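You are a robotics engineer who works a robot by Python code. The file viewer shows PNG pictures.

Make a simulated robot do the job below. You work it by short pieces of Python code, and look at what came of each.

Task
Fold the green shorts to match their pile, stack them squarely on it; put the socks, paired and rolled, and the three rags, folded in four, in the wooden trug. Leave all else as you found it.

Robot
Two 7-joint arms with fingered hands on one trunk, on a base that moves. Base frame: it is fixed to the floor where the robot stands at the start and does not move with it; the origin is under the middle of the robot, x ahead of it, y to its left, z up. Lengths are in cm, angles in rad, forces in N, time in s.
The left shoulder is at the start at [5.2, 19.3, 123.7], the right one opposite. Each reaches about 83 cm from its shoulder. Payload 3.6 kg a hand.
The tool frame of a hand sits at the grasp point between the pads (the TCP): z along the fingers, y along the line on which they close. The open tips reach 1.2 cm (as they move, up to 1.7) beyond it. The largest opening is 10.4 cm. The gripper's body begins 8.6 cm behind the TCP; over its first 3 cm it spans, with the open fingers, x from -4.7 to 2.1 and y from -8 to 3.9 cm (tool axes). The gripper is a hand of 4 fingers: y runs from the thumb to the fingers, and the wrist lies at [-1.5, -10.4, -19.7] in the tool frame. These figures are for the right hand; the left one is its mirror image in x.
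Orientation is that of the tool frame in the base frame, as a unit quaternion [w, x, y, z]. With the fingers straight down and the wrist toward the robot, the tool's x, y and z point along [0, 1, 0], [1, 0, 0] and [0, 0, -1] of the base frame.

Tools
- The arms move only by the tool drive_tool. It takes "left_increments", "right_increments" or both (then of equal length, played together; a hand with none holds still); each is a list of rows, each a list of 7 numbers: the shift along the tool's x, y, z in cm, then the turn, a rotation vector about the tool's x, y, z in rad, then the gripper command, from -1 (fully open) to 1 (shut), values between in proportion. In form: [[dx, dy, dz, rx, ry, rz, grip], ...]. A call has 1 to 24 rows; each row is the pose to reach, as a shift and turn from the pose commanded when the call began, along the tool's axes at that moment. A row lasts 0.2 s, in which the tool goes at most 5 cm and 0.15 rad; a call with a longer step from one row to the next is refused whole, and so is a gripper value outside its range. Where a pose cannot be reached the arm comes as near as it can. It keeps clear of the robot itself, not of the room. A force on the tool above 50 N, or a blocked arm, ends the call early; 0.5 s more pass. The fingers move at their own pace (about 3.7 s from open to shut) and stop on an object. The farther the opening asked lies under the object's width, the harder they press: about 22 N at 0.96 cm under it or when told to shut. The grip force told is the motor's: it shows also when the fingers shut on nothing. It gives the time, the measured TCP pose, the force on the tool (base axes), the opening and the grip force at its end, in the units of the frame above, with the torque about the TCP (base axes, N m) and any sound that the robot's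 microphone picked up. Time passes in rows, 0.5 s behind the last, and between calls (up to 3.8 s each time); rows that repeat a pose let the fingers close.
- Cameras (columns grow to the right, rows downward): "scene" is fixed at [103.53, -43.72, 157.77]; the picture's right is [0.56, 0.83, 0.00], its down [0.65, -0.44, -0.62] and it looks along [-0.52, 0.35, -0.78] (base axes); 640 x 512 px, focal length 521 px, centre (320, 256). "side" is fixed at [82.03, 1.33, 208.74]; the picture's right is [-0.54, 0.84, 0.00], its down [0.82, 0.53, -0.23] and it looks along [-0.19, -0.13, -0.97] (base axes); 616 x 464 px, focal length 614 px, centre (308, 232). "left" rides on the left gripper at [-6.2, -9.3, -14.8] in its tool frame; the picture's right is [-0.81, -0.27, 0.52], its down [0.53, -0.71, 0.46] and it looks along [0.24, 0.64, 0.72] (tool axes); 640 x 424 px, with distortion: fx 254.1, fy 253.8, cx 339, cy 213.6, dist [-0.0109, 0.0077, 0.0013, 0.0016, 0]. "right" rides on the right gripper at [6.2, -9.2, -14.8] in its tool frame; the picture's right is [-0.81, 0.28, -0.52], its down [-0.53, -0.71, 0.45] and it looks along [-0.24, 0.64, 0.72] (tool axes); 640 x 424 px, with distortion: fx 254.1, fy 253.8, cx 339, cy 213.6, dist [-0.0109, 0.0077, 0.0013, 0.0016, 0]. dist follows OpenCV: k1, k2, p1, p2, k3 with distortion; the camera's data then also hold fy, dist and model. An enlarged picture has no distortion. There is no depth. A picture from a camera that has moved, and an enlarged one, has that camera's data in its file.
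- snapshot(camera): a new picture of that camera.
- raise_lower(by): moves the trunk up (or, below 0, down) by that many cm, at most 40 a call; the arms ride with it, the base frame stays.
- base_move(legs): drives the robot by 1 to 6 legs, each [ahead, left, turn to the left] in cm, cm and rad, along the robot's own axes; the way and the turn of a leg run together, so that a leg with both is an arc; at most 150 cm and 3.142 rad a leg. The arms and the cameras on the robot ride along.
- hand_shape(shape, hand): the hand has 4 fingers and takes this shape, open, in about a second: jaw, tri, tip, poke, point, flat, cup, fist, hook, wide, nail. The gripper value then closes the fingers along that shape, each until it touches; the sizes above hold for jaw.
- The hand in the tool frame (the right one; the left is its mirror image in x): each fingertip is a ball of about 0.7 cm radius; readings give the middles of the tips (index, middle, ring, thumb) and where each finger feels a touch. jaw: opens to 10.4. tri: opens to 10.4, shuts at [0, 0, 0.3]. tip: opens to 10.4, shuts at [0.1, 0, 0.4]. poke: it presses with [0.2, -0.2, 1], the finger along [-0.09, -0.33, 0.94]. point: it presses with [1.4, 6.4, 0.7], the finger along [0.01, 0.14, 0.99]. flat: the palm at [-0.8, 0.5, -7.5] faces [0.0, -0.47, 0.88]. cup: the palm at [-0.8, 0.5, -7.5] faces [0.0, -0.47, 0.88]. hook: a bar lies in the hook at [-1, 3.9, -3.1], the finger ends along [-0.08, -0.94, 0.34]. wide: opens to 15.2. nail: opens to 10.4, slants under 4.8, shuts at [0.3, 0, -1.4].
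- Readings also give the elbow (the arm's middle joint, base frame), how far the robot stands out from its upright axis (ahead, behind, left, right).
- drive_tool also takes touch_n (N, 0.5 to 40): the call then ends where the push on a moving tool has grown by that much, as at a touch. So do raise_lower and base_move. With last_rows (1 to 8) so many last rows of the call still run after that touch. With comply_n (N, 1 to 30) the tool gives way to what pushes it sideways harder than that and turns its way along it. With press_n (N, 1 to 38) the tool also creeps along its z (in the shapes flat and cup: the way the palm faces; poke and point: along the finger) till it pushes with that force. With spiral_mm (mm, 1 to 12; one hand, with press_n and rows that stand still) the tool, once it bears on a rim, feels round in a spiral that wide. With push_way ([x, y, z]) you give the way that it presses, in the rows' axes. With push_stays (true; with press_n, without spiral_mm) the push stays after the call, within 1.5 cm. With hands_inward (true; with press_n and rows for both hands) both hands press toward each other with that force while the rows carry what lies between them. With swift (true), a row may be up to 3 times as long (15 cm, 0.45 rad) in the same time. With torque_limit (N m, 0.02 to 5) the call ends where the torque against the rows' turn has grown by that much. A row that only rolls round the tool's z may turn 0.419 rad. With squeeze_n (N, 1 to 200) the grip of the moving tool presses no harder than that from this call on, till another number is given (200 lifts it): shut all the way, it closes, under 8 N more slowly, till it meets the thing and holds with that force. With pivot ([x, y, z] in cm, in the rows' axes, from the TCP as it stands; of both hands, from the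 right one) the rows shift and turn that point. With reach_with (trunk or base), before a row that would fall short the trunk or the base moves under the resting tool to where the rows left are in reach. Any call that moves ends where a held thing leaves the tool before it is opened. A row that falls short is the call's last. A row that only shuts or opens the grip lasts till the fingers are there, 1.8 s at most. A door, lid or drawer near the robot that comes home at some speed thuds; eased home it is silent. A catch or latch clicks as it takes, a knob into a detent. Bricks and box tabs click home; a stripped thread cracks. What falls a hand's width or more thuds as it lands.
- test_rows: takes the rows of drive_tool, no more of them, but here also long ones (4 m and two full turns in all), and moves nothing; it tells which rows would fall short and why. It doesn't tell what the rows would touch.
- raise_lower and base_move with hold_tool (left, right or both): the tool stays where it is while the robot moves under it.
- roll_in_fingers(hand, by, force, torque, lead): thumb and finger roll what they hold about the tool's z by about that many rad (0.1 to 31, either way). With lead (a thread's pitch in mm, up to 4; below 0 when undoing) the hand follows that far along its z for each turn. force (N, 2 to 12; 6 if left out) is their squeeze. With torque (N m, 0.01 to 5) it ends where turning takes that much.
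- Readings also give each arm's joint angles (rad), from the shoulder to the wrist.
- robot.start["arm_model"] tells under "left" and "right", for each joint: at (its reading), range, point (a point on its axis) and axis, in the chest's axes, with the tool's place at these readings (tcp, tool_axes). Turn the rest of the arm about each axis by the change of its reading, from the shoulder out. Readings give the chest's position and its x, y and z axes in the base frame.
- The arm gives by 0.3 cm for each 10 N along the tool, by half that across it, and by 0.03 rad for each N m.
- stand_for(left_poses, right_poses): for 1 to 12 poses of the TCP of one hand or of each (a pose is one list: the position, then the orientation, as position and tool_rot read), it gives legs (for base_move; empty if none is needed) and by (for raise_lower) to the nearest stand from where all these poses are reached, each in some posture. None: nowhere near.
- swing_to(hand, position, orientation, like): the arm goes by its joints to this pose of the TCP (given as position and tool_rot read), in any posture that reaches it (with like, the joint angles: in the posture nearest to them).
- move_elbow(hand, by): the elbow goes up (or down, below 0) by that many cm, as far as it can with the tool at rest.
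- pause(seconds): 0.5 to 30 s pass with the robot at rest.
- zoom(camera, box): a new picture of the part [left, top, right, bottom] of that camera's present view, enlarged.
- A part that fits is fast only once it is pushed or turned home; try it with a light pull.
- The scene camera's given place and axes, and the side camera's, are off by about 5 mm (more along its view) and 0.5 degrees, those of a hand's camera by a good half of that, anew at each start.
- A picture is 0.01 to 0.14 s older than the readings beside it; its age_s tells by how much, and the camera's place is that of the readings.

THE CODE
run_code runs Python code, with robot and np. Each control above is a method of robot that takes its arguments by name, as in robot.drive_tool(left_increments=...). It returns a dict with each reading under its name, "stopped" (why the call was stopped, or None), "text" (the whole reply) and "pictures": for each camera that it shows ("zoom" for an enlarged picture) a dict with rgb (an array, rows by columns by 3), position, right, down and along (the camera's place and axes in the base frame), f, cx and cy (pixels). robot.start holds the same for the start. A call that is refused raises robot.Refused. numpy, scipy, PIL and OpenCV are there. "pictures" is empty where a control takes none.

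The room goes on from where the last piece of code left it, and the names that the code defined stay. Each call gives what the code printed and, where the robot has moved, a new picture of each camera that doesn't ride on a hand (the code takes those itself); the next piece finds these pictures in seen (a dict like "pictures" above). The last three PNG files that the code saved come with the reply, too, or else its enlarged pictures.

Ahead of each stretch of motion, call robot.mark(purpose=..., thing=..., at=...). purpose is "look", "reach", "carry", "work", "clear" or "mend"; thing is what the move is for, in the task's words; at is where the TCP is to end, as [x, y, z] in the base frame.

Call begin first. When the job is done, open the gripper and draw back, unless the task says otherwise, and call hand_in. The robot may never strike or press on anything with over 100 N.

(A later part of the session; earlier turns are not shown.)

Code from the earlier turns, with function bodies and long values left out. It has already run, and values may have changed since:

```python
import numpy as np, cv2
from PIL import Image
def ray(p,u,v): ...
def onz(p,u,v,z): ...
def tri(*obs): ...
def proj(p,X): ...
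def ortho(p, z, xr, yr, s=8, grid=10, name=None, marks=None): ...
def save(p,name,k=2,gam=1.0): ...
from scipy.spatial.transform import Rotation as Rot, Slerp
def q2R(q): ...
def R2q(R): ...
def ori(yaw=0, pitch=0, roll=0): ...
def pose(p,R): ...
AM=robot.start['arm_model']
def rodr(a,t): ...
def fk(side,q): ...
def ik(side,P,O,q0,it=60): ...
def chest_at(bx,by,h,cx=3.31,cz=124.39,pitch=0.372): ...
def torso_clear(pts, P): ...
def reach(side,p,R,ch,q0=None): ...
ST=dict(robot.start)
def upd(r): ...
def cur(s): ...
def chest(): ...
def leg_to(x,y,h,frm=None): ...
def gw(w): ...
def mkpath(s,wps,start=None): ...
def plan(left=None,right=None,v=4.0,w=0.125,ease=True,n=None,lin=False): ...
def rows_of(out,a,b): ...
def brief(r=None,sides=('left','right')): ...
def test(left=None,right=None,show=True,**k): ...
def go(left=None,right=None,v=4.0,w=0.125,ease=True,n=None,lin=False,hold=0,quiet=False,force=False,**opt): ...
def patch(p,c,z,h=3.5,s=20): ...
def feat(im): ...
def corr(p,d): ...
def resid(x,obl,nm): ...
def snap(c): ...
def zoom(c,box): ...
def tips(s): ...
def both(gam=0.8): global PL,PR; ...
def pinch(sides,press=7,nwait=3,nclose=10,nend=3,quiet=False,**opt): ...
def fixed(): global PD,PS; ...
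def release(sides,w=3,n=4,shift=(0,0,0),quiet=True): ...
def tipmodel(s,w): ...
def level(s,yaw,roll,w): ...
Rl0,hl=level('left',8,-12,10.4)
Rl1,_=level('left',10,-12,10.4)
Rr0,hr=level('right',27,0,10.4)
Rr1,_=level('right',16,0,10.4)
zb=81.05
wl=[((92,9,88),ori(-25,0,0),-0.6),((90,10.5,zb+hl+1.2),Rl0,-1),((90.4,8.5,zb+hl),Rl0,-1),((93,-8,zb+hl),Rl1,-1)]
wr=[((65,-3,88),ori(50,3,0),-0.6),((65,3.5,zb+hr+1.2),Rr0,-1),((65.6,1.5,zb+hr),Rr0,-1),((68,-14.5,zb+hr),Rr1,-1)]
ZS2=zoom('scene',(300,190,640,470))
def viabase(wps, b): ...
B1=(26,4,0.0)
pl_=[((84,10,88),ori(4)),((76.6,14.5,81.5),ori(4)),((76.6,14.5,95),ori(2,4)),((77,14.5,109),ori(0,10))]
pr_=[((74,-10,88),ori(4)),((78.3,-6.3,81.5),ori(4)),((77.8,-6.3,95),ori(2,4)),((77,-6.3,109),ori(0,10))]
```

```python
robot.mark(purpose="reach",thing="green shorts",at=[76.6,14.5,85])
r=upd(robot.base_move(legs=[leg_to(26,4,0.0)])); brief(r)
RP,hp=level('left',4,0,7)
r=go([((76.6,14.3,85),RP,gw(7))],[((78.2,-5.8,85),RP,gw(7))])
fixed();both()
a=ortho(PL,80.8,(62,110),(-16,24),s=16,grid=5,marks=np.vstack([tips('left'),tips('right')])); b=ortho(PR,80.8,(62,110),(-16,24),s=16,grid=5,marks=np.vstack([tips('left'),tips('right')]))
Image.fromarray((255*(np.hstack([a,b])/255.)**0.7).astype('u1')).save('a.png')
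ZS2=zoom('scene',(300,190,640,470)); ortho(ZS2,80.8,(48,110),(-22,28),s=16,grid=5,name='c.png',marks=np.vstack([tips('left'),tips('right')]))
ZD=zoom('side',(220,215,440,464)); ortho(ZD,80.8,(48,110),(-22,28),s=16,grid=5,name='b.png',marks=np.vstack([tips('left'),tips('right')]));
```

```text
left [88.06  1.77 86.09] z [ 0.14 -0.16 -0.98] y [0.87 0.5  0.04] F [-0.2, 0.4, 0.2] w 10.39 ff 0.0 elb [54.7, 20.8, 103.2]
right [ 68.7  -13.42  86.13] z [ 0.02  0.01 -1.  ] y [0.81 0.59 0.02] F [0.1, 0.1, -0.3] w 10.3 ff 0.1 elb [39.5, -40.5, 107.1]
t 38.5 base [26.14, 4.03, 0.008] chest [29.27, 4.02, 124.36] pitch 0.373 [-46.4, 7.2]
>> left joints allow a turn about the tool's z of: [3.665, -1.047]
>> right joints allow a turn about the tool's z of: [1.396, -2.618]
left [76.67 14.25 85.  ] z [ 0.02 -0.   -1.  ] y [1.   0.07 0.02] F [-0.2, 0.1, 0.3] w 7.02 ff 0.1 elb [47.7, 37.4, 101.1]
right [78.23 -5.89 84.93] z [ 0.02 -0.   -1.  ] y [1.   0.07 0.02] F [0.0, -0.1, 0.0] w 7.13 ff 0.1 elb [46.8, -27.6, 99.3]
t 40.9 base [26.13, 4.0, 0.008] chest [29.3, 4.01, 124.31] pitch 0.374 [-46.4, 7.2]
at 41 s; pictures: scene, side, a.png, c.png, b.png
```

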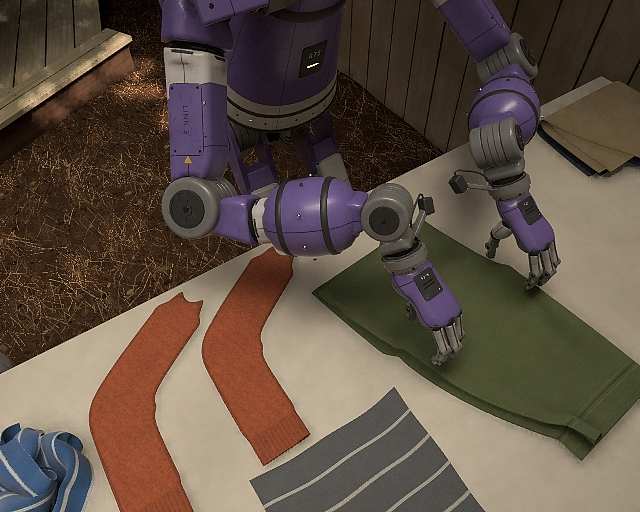

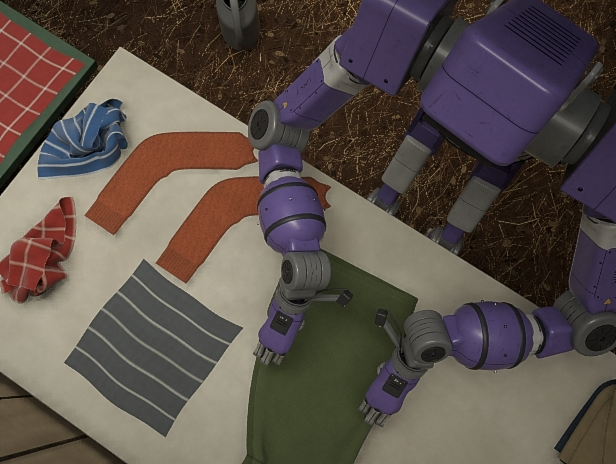

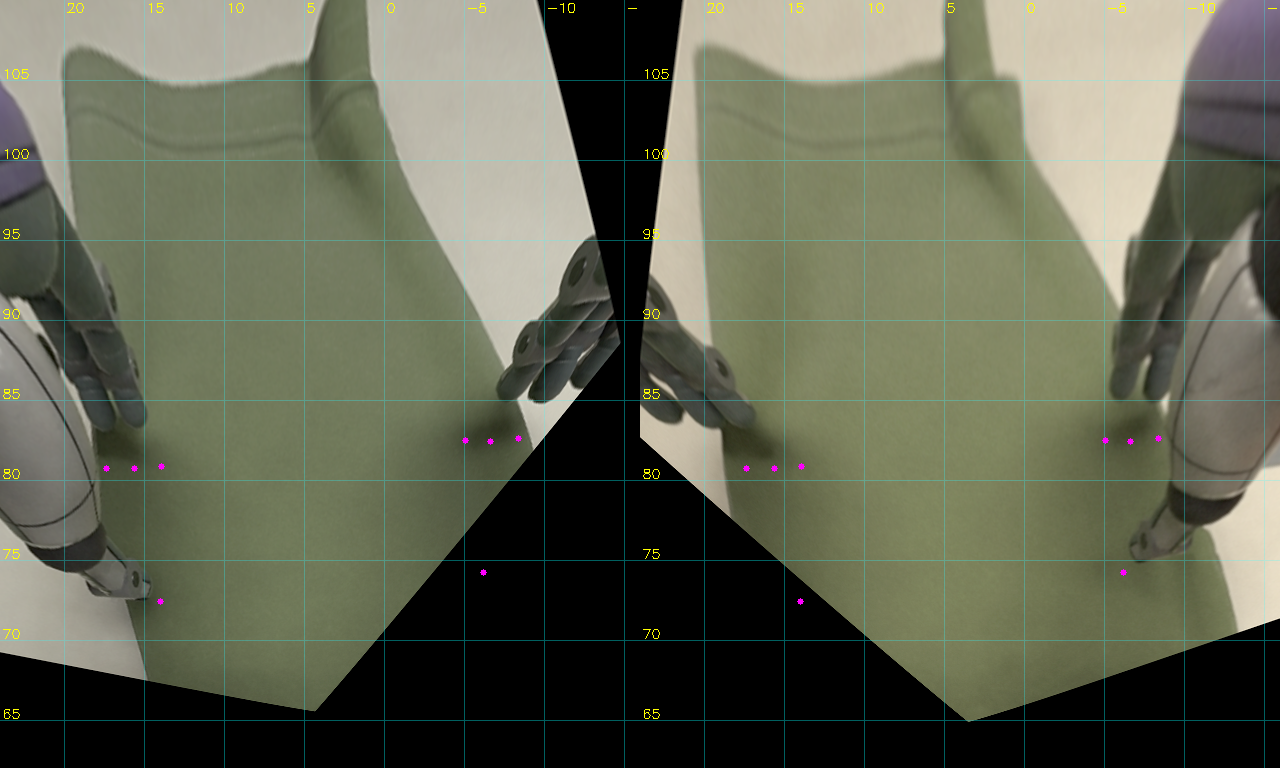

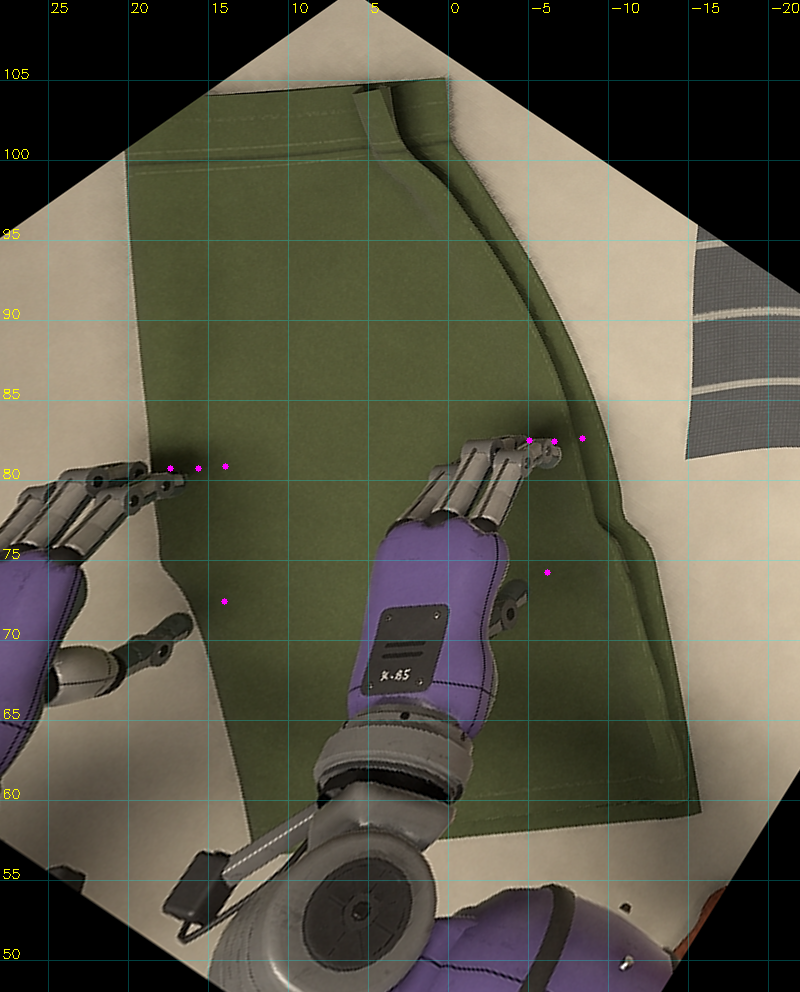

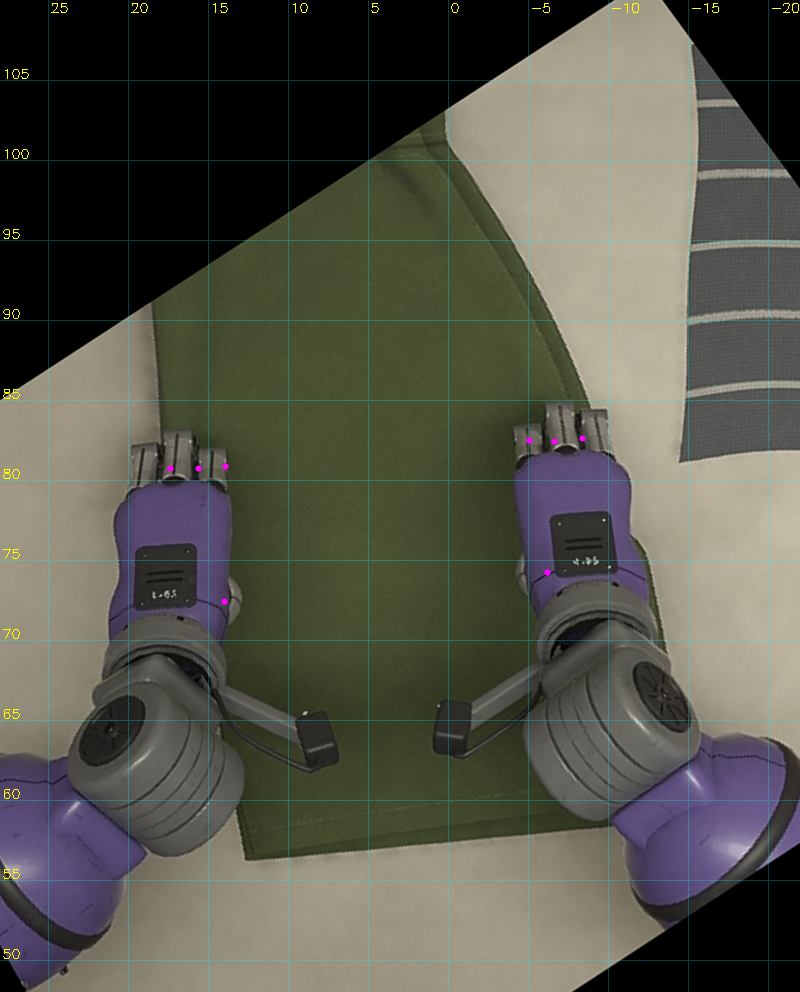

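```python
robot.mark(purpose="reach",thing="green shorts",at=[76.8,13.6,81.6])
r=go([((76.8,13.6,81.9),RP)],[((78.4,-5.8,81.9),RP)],n=3,quiet=True)
r=pinch(('left','right'),press=9,nwait=3,nclose=14,nend=3)
print(tips('left'),tips('right'))
fixed();both()
ZS2=zoom('scene',(340,230,580,420)); save(ZS2,'c.png',2,0.7)
```

```text
>> left_mean force: [0.26, 0.36, 8.19]
>> right_mean force: [0.69, 0.46, 8.23]
>> left joints allow a turn about the tool's z of: [2.793, -2.443]
>> right joints allow a turn about the tool's z of: [1.396, -2.269]
left [76.82 13.52 81.41] z [ 0.03  0.   -1.  ] y [1.   0.07 0.03] F [-0.7, 0.0, 8.6] w 1.1 ff 21.9 elb [47.0, 36.2, 99.9]
right [78.57 -5.6  81.47] z [ 0.04  0.   -1.  ] y [1.   0.07 0.04] F [0.2, 2.2, 8.8] w 1.48 ff 22.7 elb [45.9, -26.9, 98.4]
t 49.0 base [26.13, 4.01, 0.008] chest [29.18, 4.03, 124.31] pitch 0.373 [-46.4, 7.2]
[[78.29 13.04 81.07]
 [78.04 14.77 81.18]
 [77.76 16.35 81.39]
 [76.51 13.47 81.43]] [[79.98 -5.   81.12]
 [80.14 -6.62 81.22]
 [79.84 -8.33 81.42]
 [77.85 -5.66 81.35]]
at 50 s; pictures: scene, side, a.png, b.png, c.png
```

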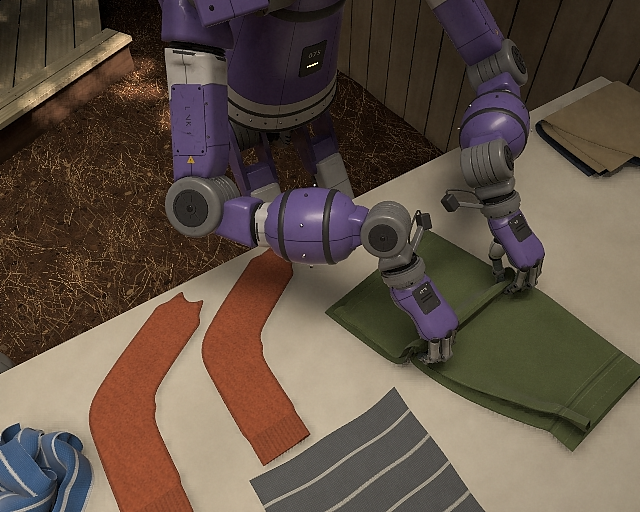

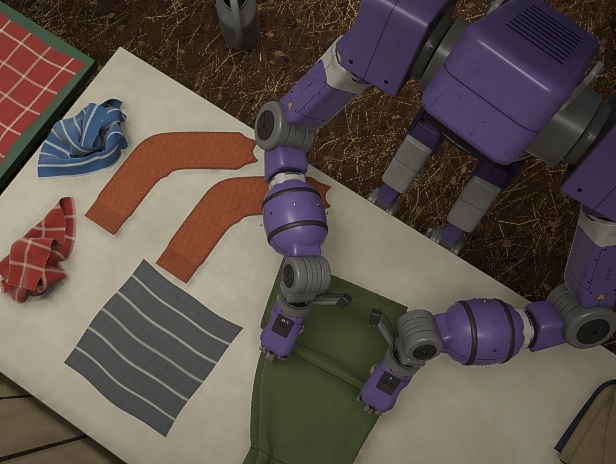

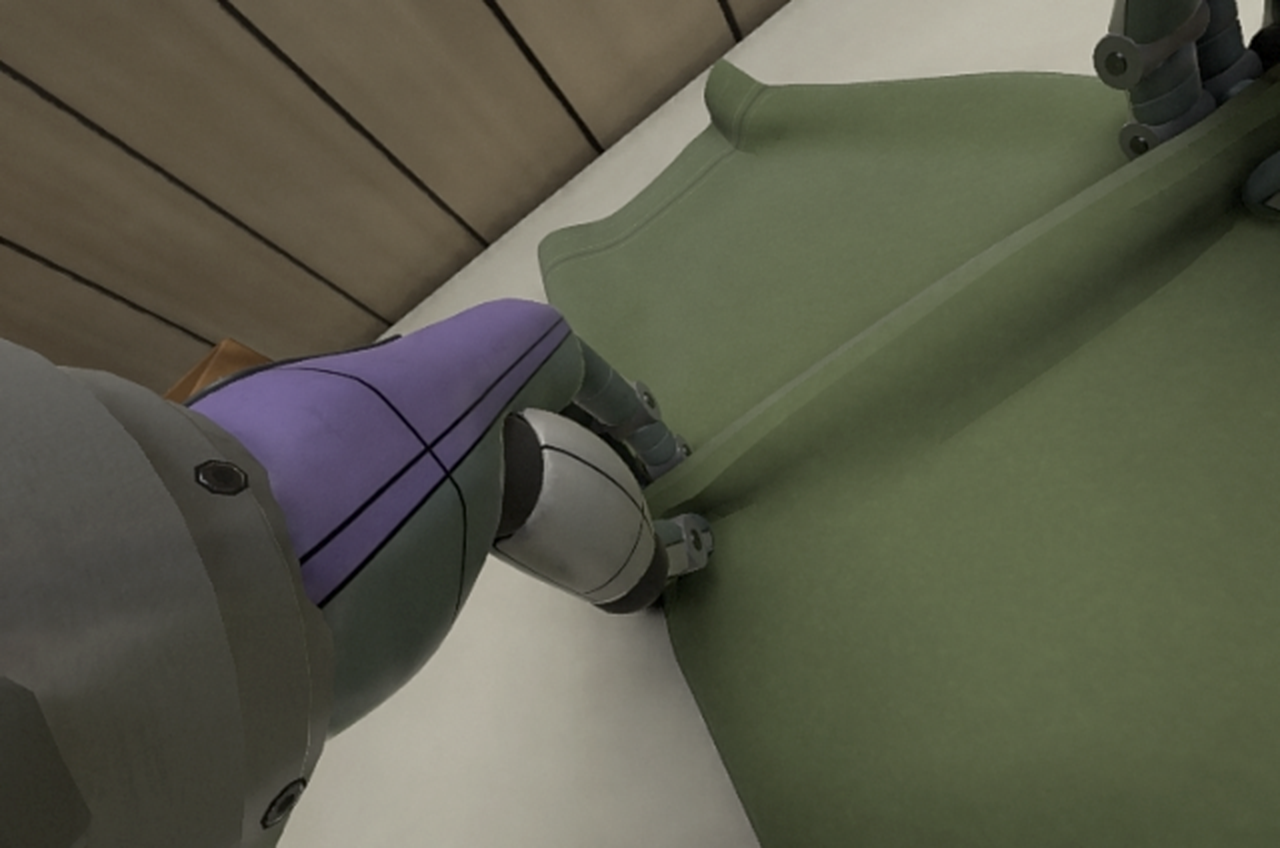

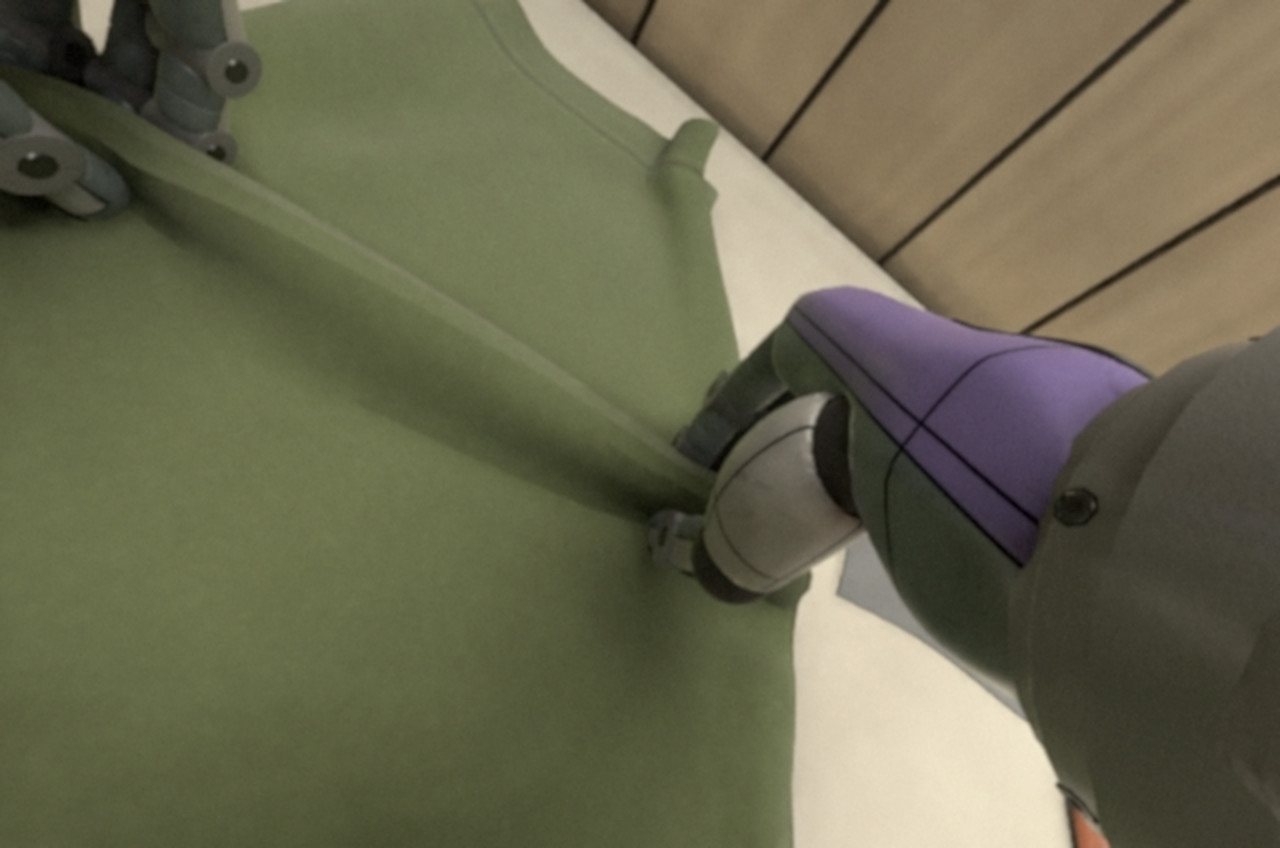

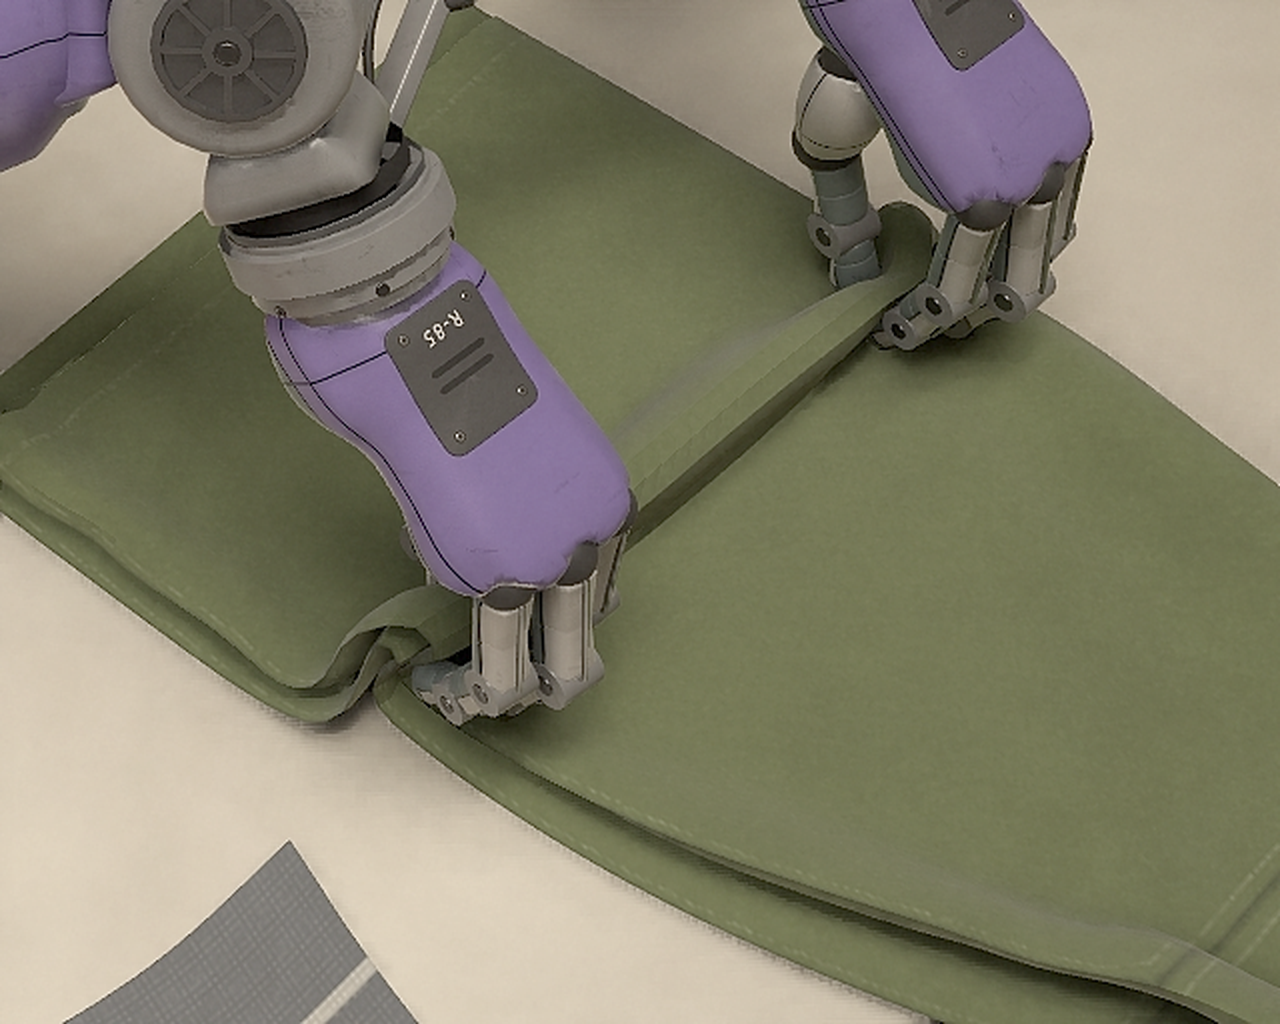

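```python
robot.mark(purpose="carry",thing="green shorts",at=[78,13.6,109])
r=go([((77.2,13.6,94),ori(2,3))],[((78.0,-5.65,94),ori(2,3))],v=2)
ZS2=zoom('scene',(320,160,620,420)); save(ZS2,'c.png',2,0.7)
```

```text
>> left joints allow a turn about the tool's z of: [3.84, -0.698]
>> right joints allow a turn about the tool's z of: [0.698, -3.665]
left [77.23 13.59 93.6 ] z [ 0.04  0.   -1.  ] y [1.   0.04 0.04] F [0.0, -0.5, -0.5] w 0.86 ff 21.7 elb [50.4, 37.2, 103.3]
right [78.05 -5.81 93.39] z [ 0.04 -0.   -1.  ] y [1.   0.03 0.04] F [0.1, 1.2, -1.0] w 1.37 ff 22.5 elb [49.1, -27.2, 100.8]
t 52.8 base [26.13, 4.0, 0.008] chest [29.29, 4.02, 124.36] pitch 0.373 [-46.4, 7.2]
at 53 s; pictures: scene, side, c.png
```

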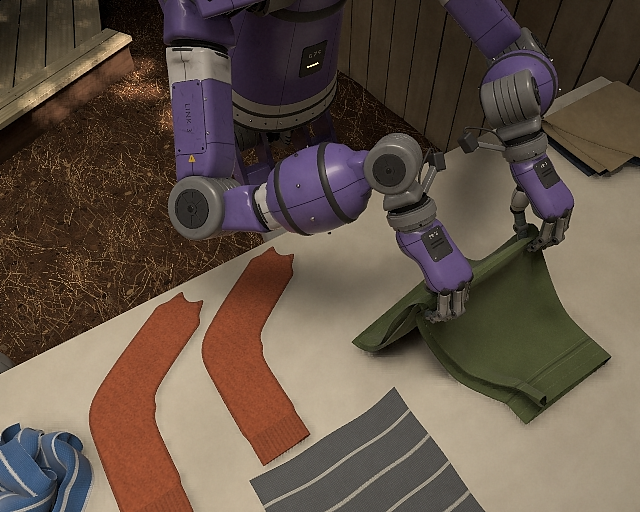

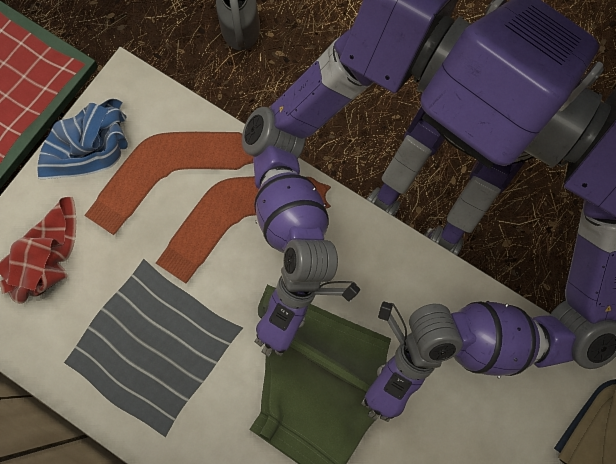

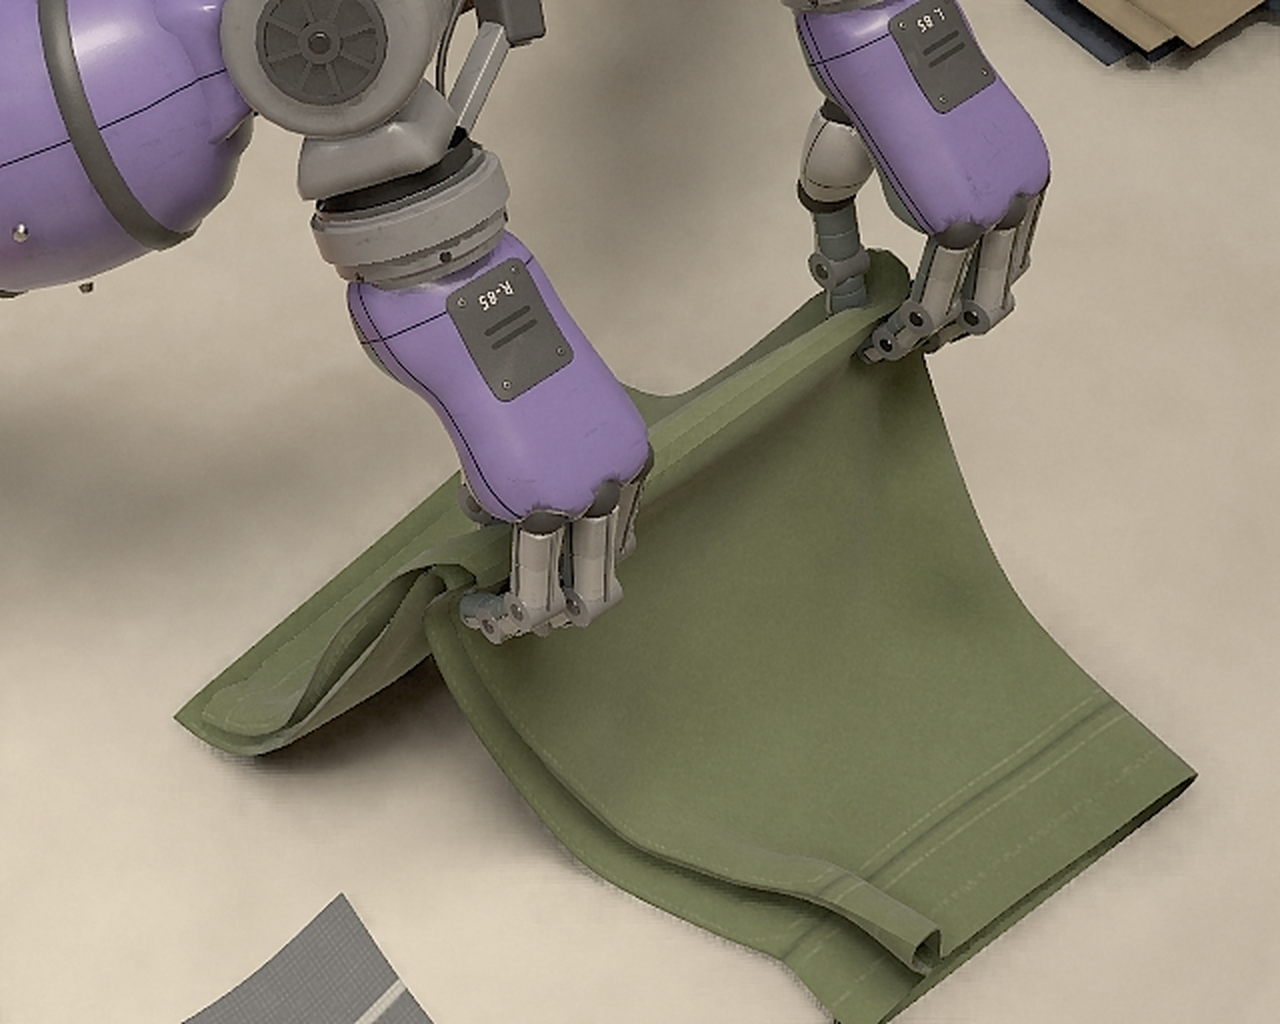

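```python
robot.mark(purpose="carry",thing="green shorts",at=[73,76,110])
r=go([((78.5,15,104),ori(1,6)),((82,26,110.5),ori(0,12))],[((78.8,-4.3,104),ori(1,6)),((82,6.7,110.5),ori(0,12))],v=2.5)
ZS2=zoom('scene',(400,60,640,360)); save(ZS2,'c.png',2,0.7)
both()
```

```text
>> left joints allow a turn about the tool's z of: [3.491, -2.269]
>> right joints allow a turn about the tool's z of: [0.349, -2.618]
left [ 81.92  26.   110.55] z [ 0.21  0.   -0.98] y [ 0.98 -0.    0.21] F [-0.4, -0.4, -1.0] w 0.85 ff 22.4 elb [50.69, 44.0, 110.9]
right [ 81.98   6.73 110.53] z [ 0.21 -0.   -0.98] y [0.98 0.   0.21] F [-0.1, 0.4, -1.4] w 1.37 ff 22.1 elb [60.2, -17.9, 111.9]
t 55.6 base [26.13, 4.0, 0.008] chest [29.27, 4.02, 124.41] pitch 0.372 [-46.4, 7.2]
at 56 s; pictures: scene, side, c.png, a.png, b.png
```

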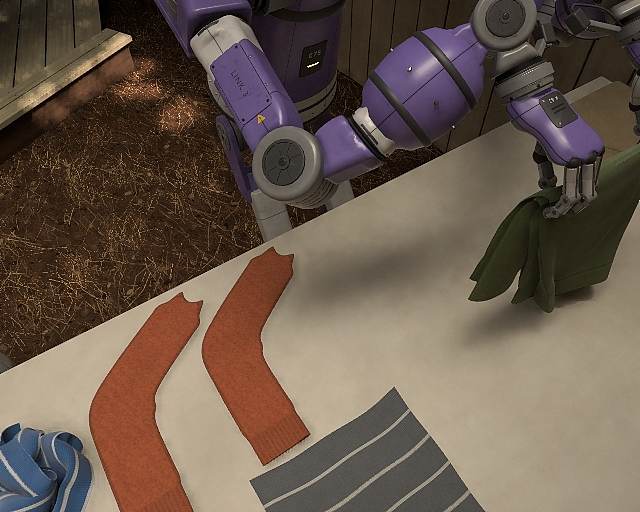

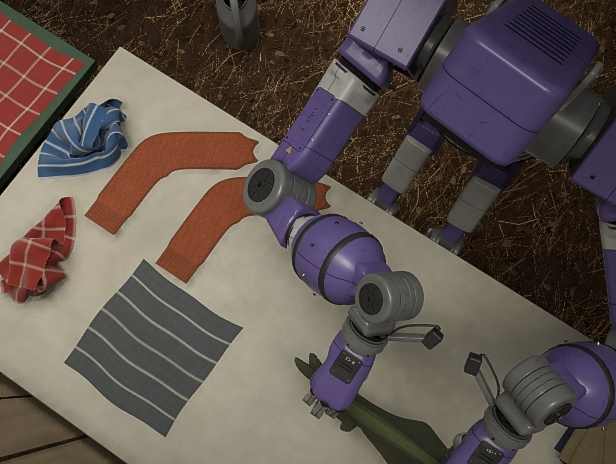

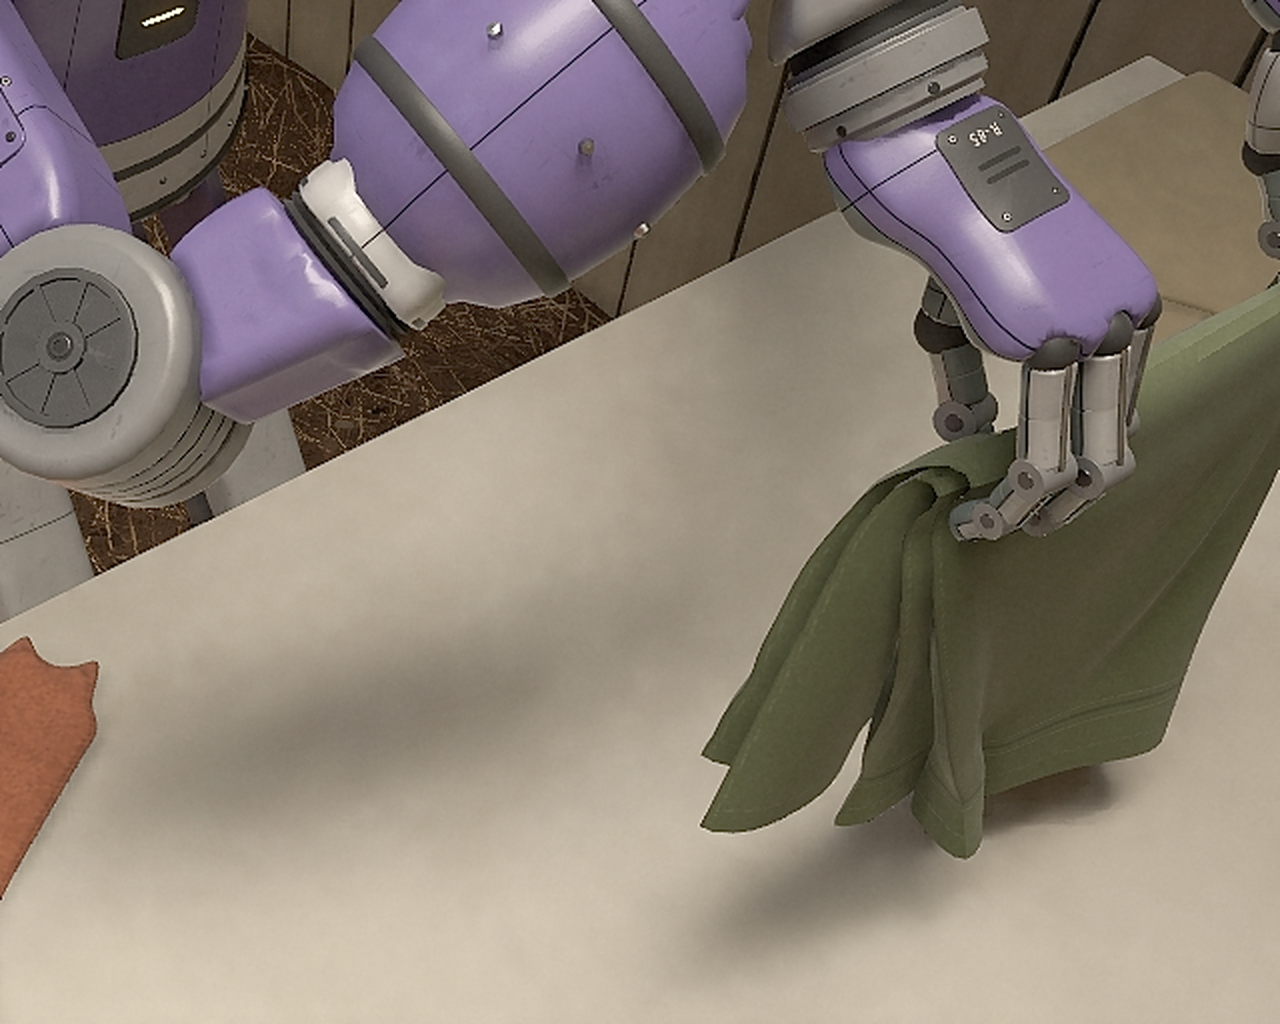

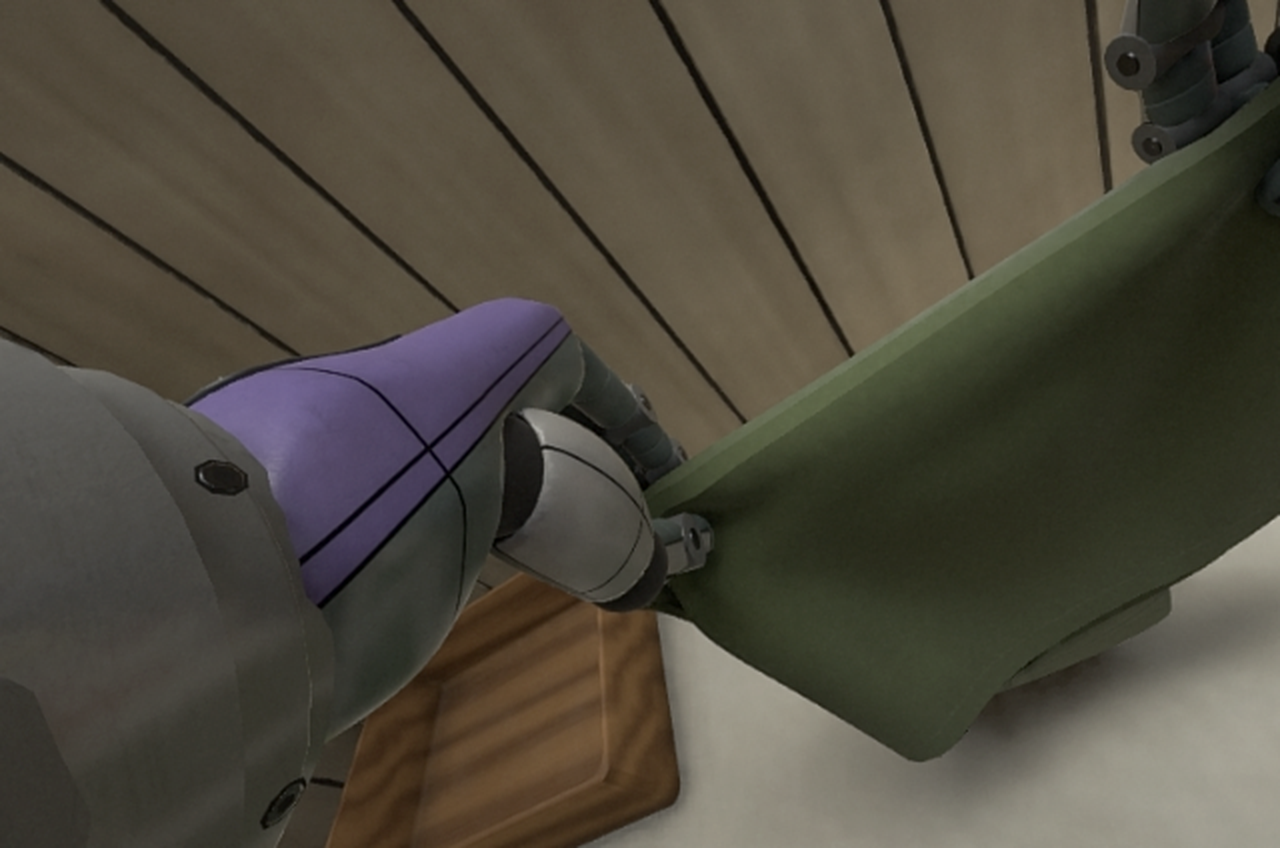

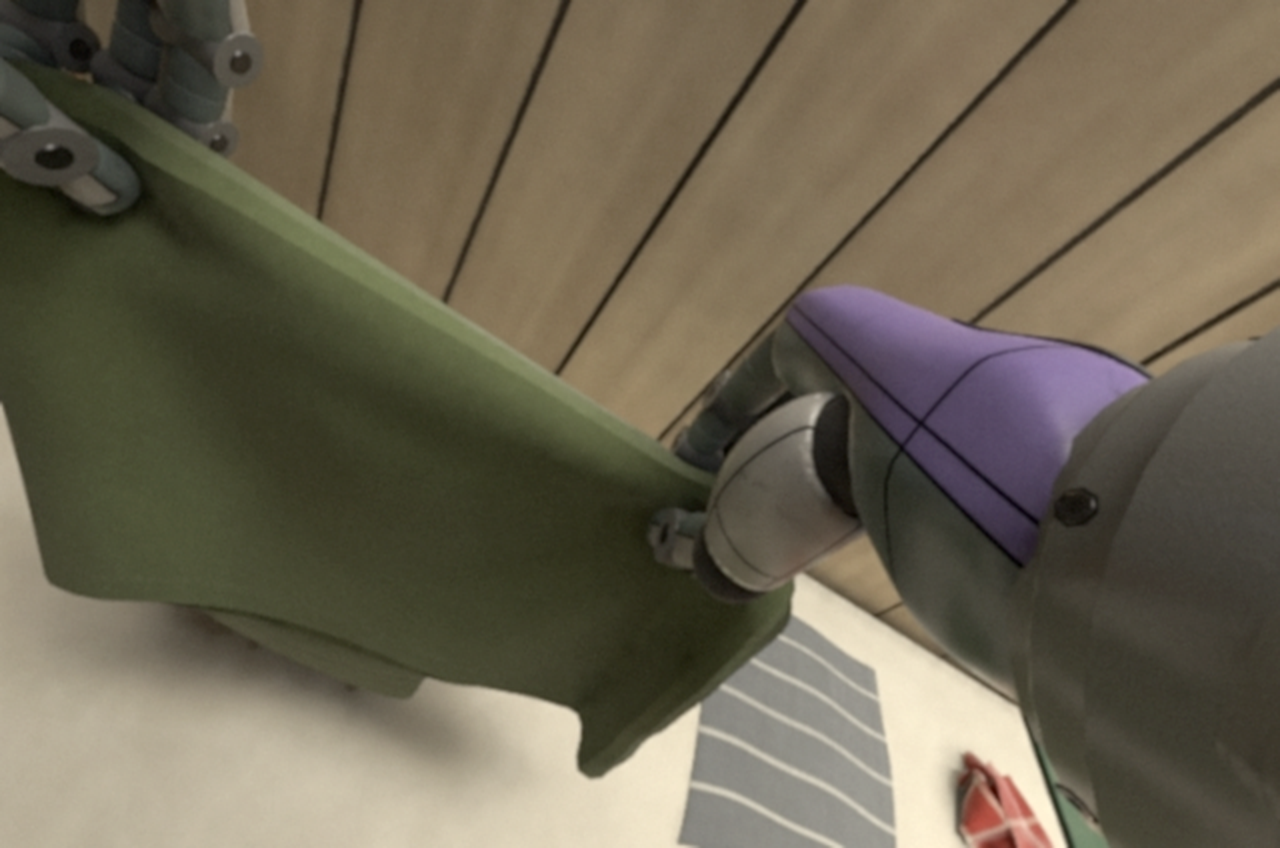

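```python
print('waist corner',tri((PL,1170/2,612/2),(PR,413/2,696/2),(ZS2,838/2,824/2)))
print('waist corner2',tri((PL,1170/2,612/2),(PR,413/2,696/2)))
print('inner hem',tri((PL,925/2,760/2),(PR,52/2,582/2)))
print('outer hem',tri((PR,590/2,776/2),(ZS2,702/2,826/2)),tri((PR,590/2,776/2),(ZS2,703/2,753/2)))
robot.mark(purpose="carry",thing="green shorts",at=[73.5,75,110.5])
r=upd(robot.base_move(legs=[leg_to(17.5,53,0.0)])); brief(r)
both()
```

```text
waist corner (array([81.68,  9.62, 84.43]), [0.33, 0.17, 0.2])
waist corner2 (array([82.57,  9.23, 81.89]), [0.11, 0.11])
inner hem (array([77.15, 24.46, 94.8 ]), [0.0, 0.0])
outer hem (array([79.85, -0.82, 91.31]), [0.5, 0.5]) (array([78.54,  0.23, 94.27]), [0.04, 0.04])
STOPPED: stopped in leg 1: the robot was blocked (the scanner: something stands in an arm's way); the commanded pose is now the measured one
>> stops so far: 1
>> stopped in leg 1: the robot was blocked (the scanner: something stands in an arm's way); the commanded pose is now the measured one
left [ 74.48  74.46 110.48] z [ 0.21 -0.   -0.98] y [ 0.98 -0.03  0.21] F [-0.1, -0.4, -0.5] w 0.85 ff 21.9 elb [43.7, 93.2, 110.9]
right [ 74.07  55.18 110.52] z [ 0.21 -0.   -0.98] y [ 0.98 -0.02  0.21] F [0.0, 1.0, -1.2] w 1.37 ff 21.7 elb [51.7, 31.1, 111.9]
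t 65.5 base [17.63, 54.13, -0.022] chest [21.33, 53.74, 124.39] pitch 0.372 [-46.4, 7.2]
at 66 s; pictures: scene, side, a.png, b.png
```

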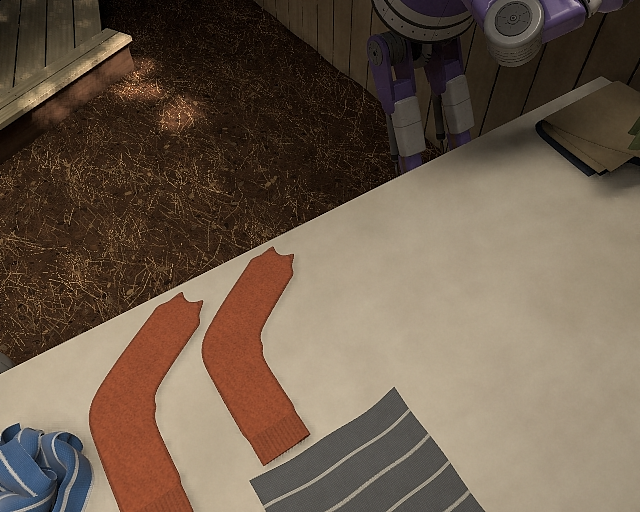

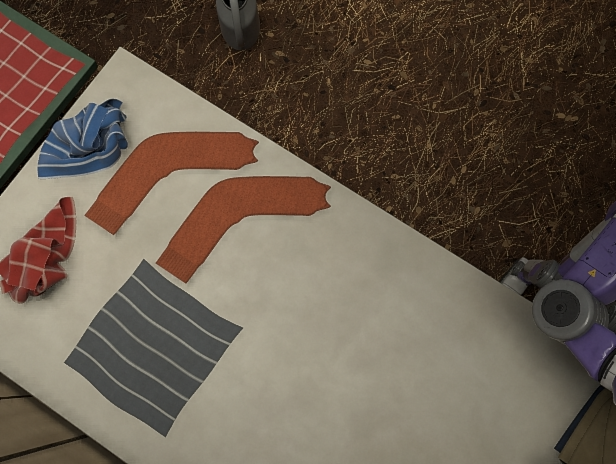

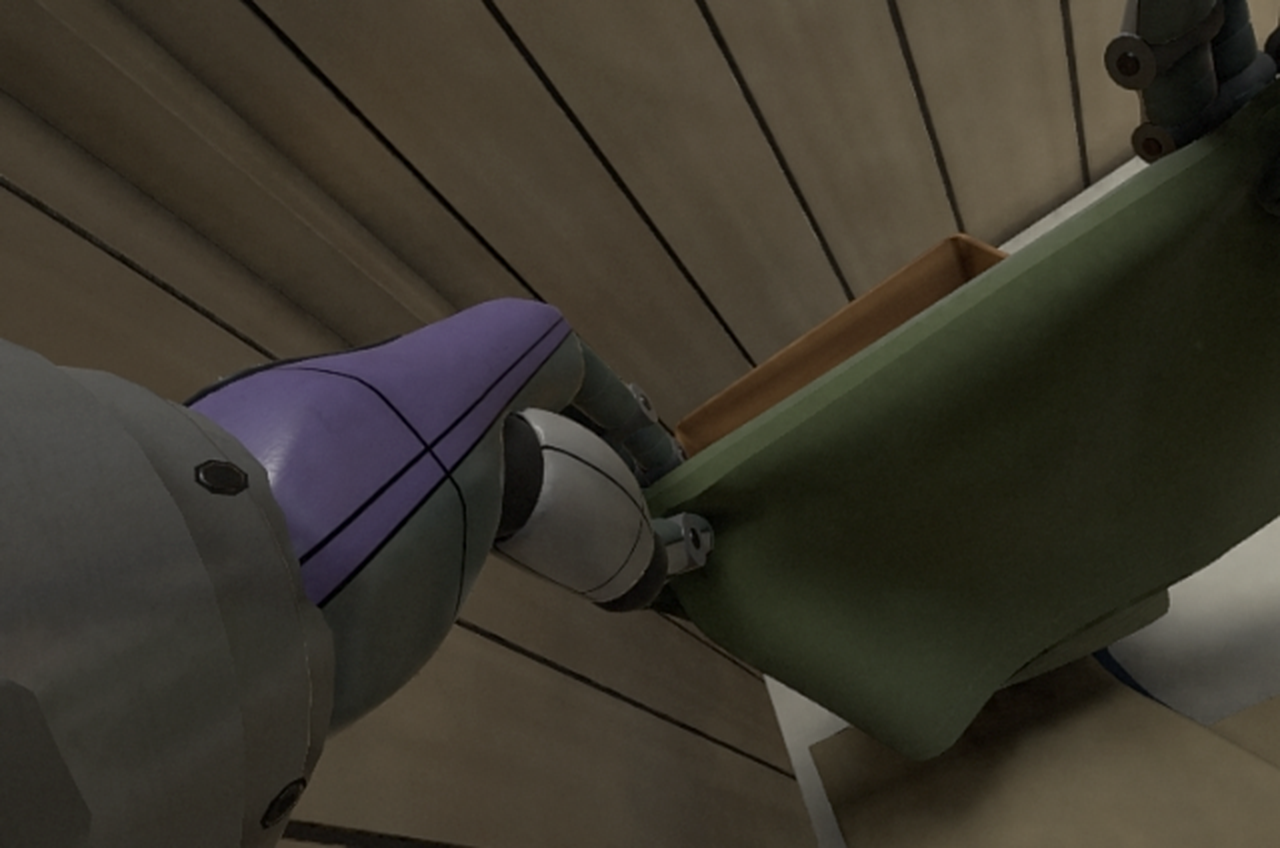

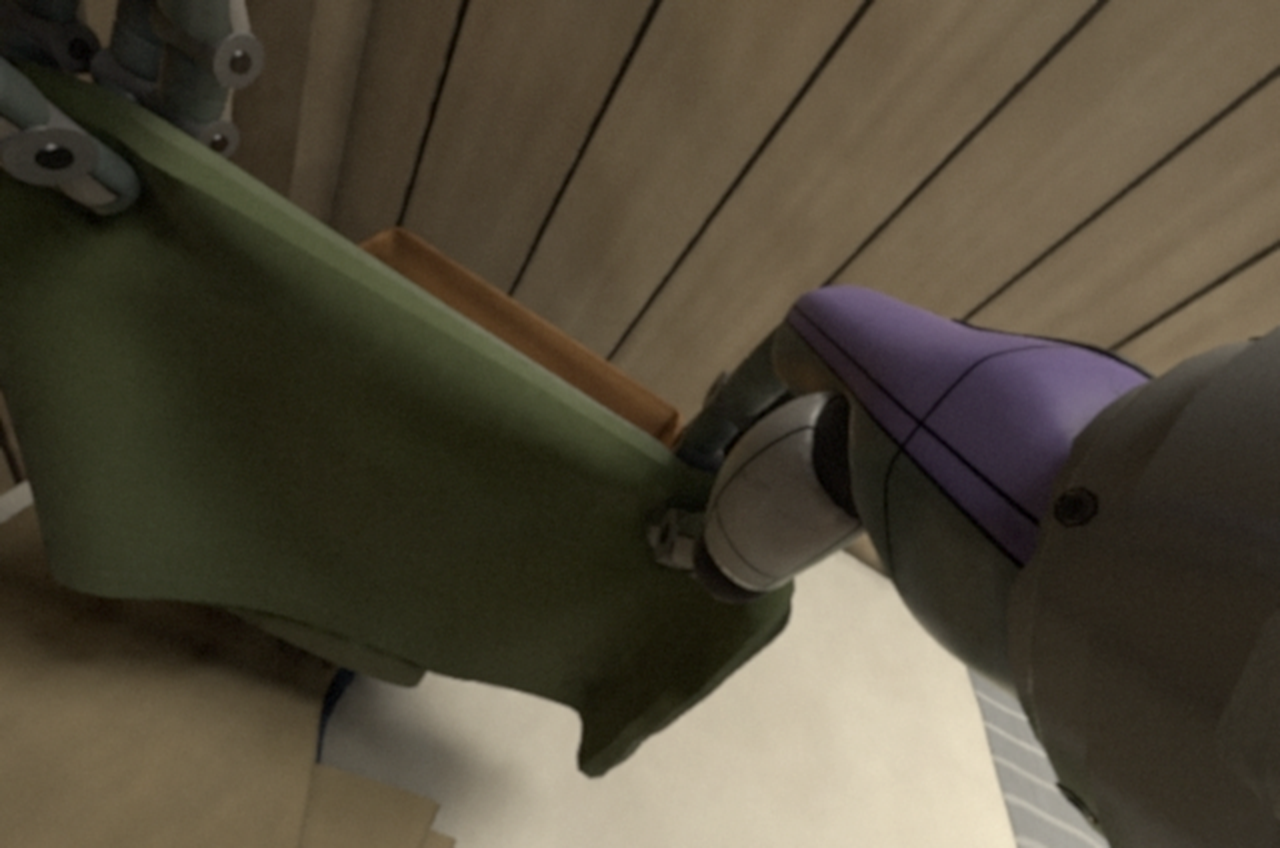

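```python
def elbow_range(side,p,R,b):
    cp,C=chest_at(*b); sh=cp+C@np.array(AM[side]['point'][1]); w=np.array(p)+R.apply([1.5 if side=='left' else -1.5,-13.7,-19.7+0]) 
    w=np.array(p)+R.apply([1.5 if side=='left' else -1.5,-10.4,-19.7]); d=np.linalg.norm(w-sh); u=(w-sh)/d
    a,bb=31.4,29.2; t=(d*d+a*a-bb*bb)/(2*d); rr=np.sqrt(max(a*a-t*t,0)); c=sh+u*t
    return round(d,1), round(c[1]+rr*np.sqrt(1-u[1]**2),1)
YL,YR=76.6,57.3
lay=[(81.5,110,30),(80.3,104.8,36),(75,99.6,42),(68,96.3,46),(58,89.8,48),(52,85.5,48)]
for B in ((17.6,54.1,0),(12,44,0),(10,44,0.15),(14,42,0.2),(14,40,0.3),(8,44,0)):
    print(B,[elbow_range('left',(x,YL,z),ori(0,p),B) for x,z,p in lay])
    test(viabase([((x,YL,z),ori(0,p)) for x,z,p in lay]+[((46,YL,91),ori(0,45))],B),viabase([((x,YR,z),ori(0,p)) for x,z,p in lay]+[((46,YR,91),ori(0,45))],B))
```

```text
(17.6, 54.1, 0) [(np.float64(40.2), np.float64(98.4)), (np.float64(38.9), np.float64(99.0)), (np.float64(35.7), np.float64(100.2)), (np.float64(32.2), np.float64(101.4)), (np.float64(31.9), np.float64(101.5)), (np.float64(33.9), np.float64(100.8))]
N 17 | right hand would fall short: row 17 (row 17: the arm would meet the robot's body; short by 0.8 cm and 0.0 rad; no clear posture reaches the last pose from here; it does with the base -7.1 cm ahead and 7.1 to the left; it does with the tool turned by [0.0, 0.262, 0.0] rad about the base axes; with reach_with the robot looks for a place from which the rows are in reach)
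(12, 44, 0) [(np.float64(47.9), np.float64(88.8)), (np.float64(46.5), np.float64(89.5)), (np.float64(43.0), np.float64(91.2)), (np.float64(39.2), np.float64(92.7)), (np.float64(37.4), np.float64(93.2)), (np.float64(38.3), np.float64(93.0))]
N 22 | every row is in reach
(10, 44, 0.15) [(np.float64(52.4), np.float64(85.9)), (np.float64(51.0), np.float64(87.1)), (np.float64(47.2), np.float64(89.5)), (np.float64(42.8), np.float64(91.7)), (np.float64(39.9), np.float64(92.8)), (np.float64(40.0), np.float64(92.8))]
N 24 | every row is in reach
(14, 42, 0.2) [(np.float64(50.1), np.float64(86.5)), (np.float64(48.7), np.float64(87.4)), (np.float64(45.2), np.float64(89.4)), (np.float64(41.2), np.float64(91.1)), (np.float64(38.9), np.float64(91.8)), (np.float64(39.5), np.float64(91.6))]
N 22 | every row is in reach
(14, 40, 0.3) [(np.float64(52.7), np.float64(83.5)), (np.float64(51.2), np.float64(84.6)), (np.float64(47.6), np.float64(86.9)), (np.float64(43.5), np.float64(88.8)), (np.float64(40.9), np.float64(89.7)), (np.float64(41.2), np.float64(89.7))]
N 25 | every row is in reach
(8, 44, 0) [(np.float64(51.7), np.float64(86.2)), (np.float64(50.2), np.float64(87.2)), (np.float64(46.5), np.float64(89.5)), (np.float64(42.3), np.float64(91.5)), (np.float64(39.6), np.float64(92.5)), (np.float64(39.8), np.float64(92.5))]
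N 25 | every row is in reach
at 66 s; pictures: scene, side
```

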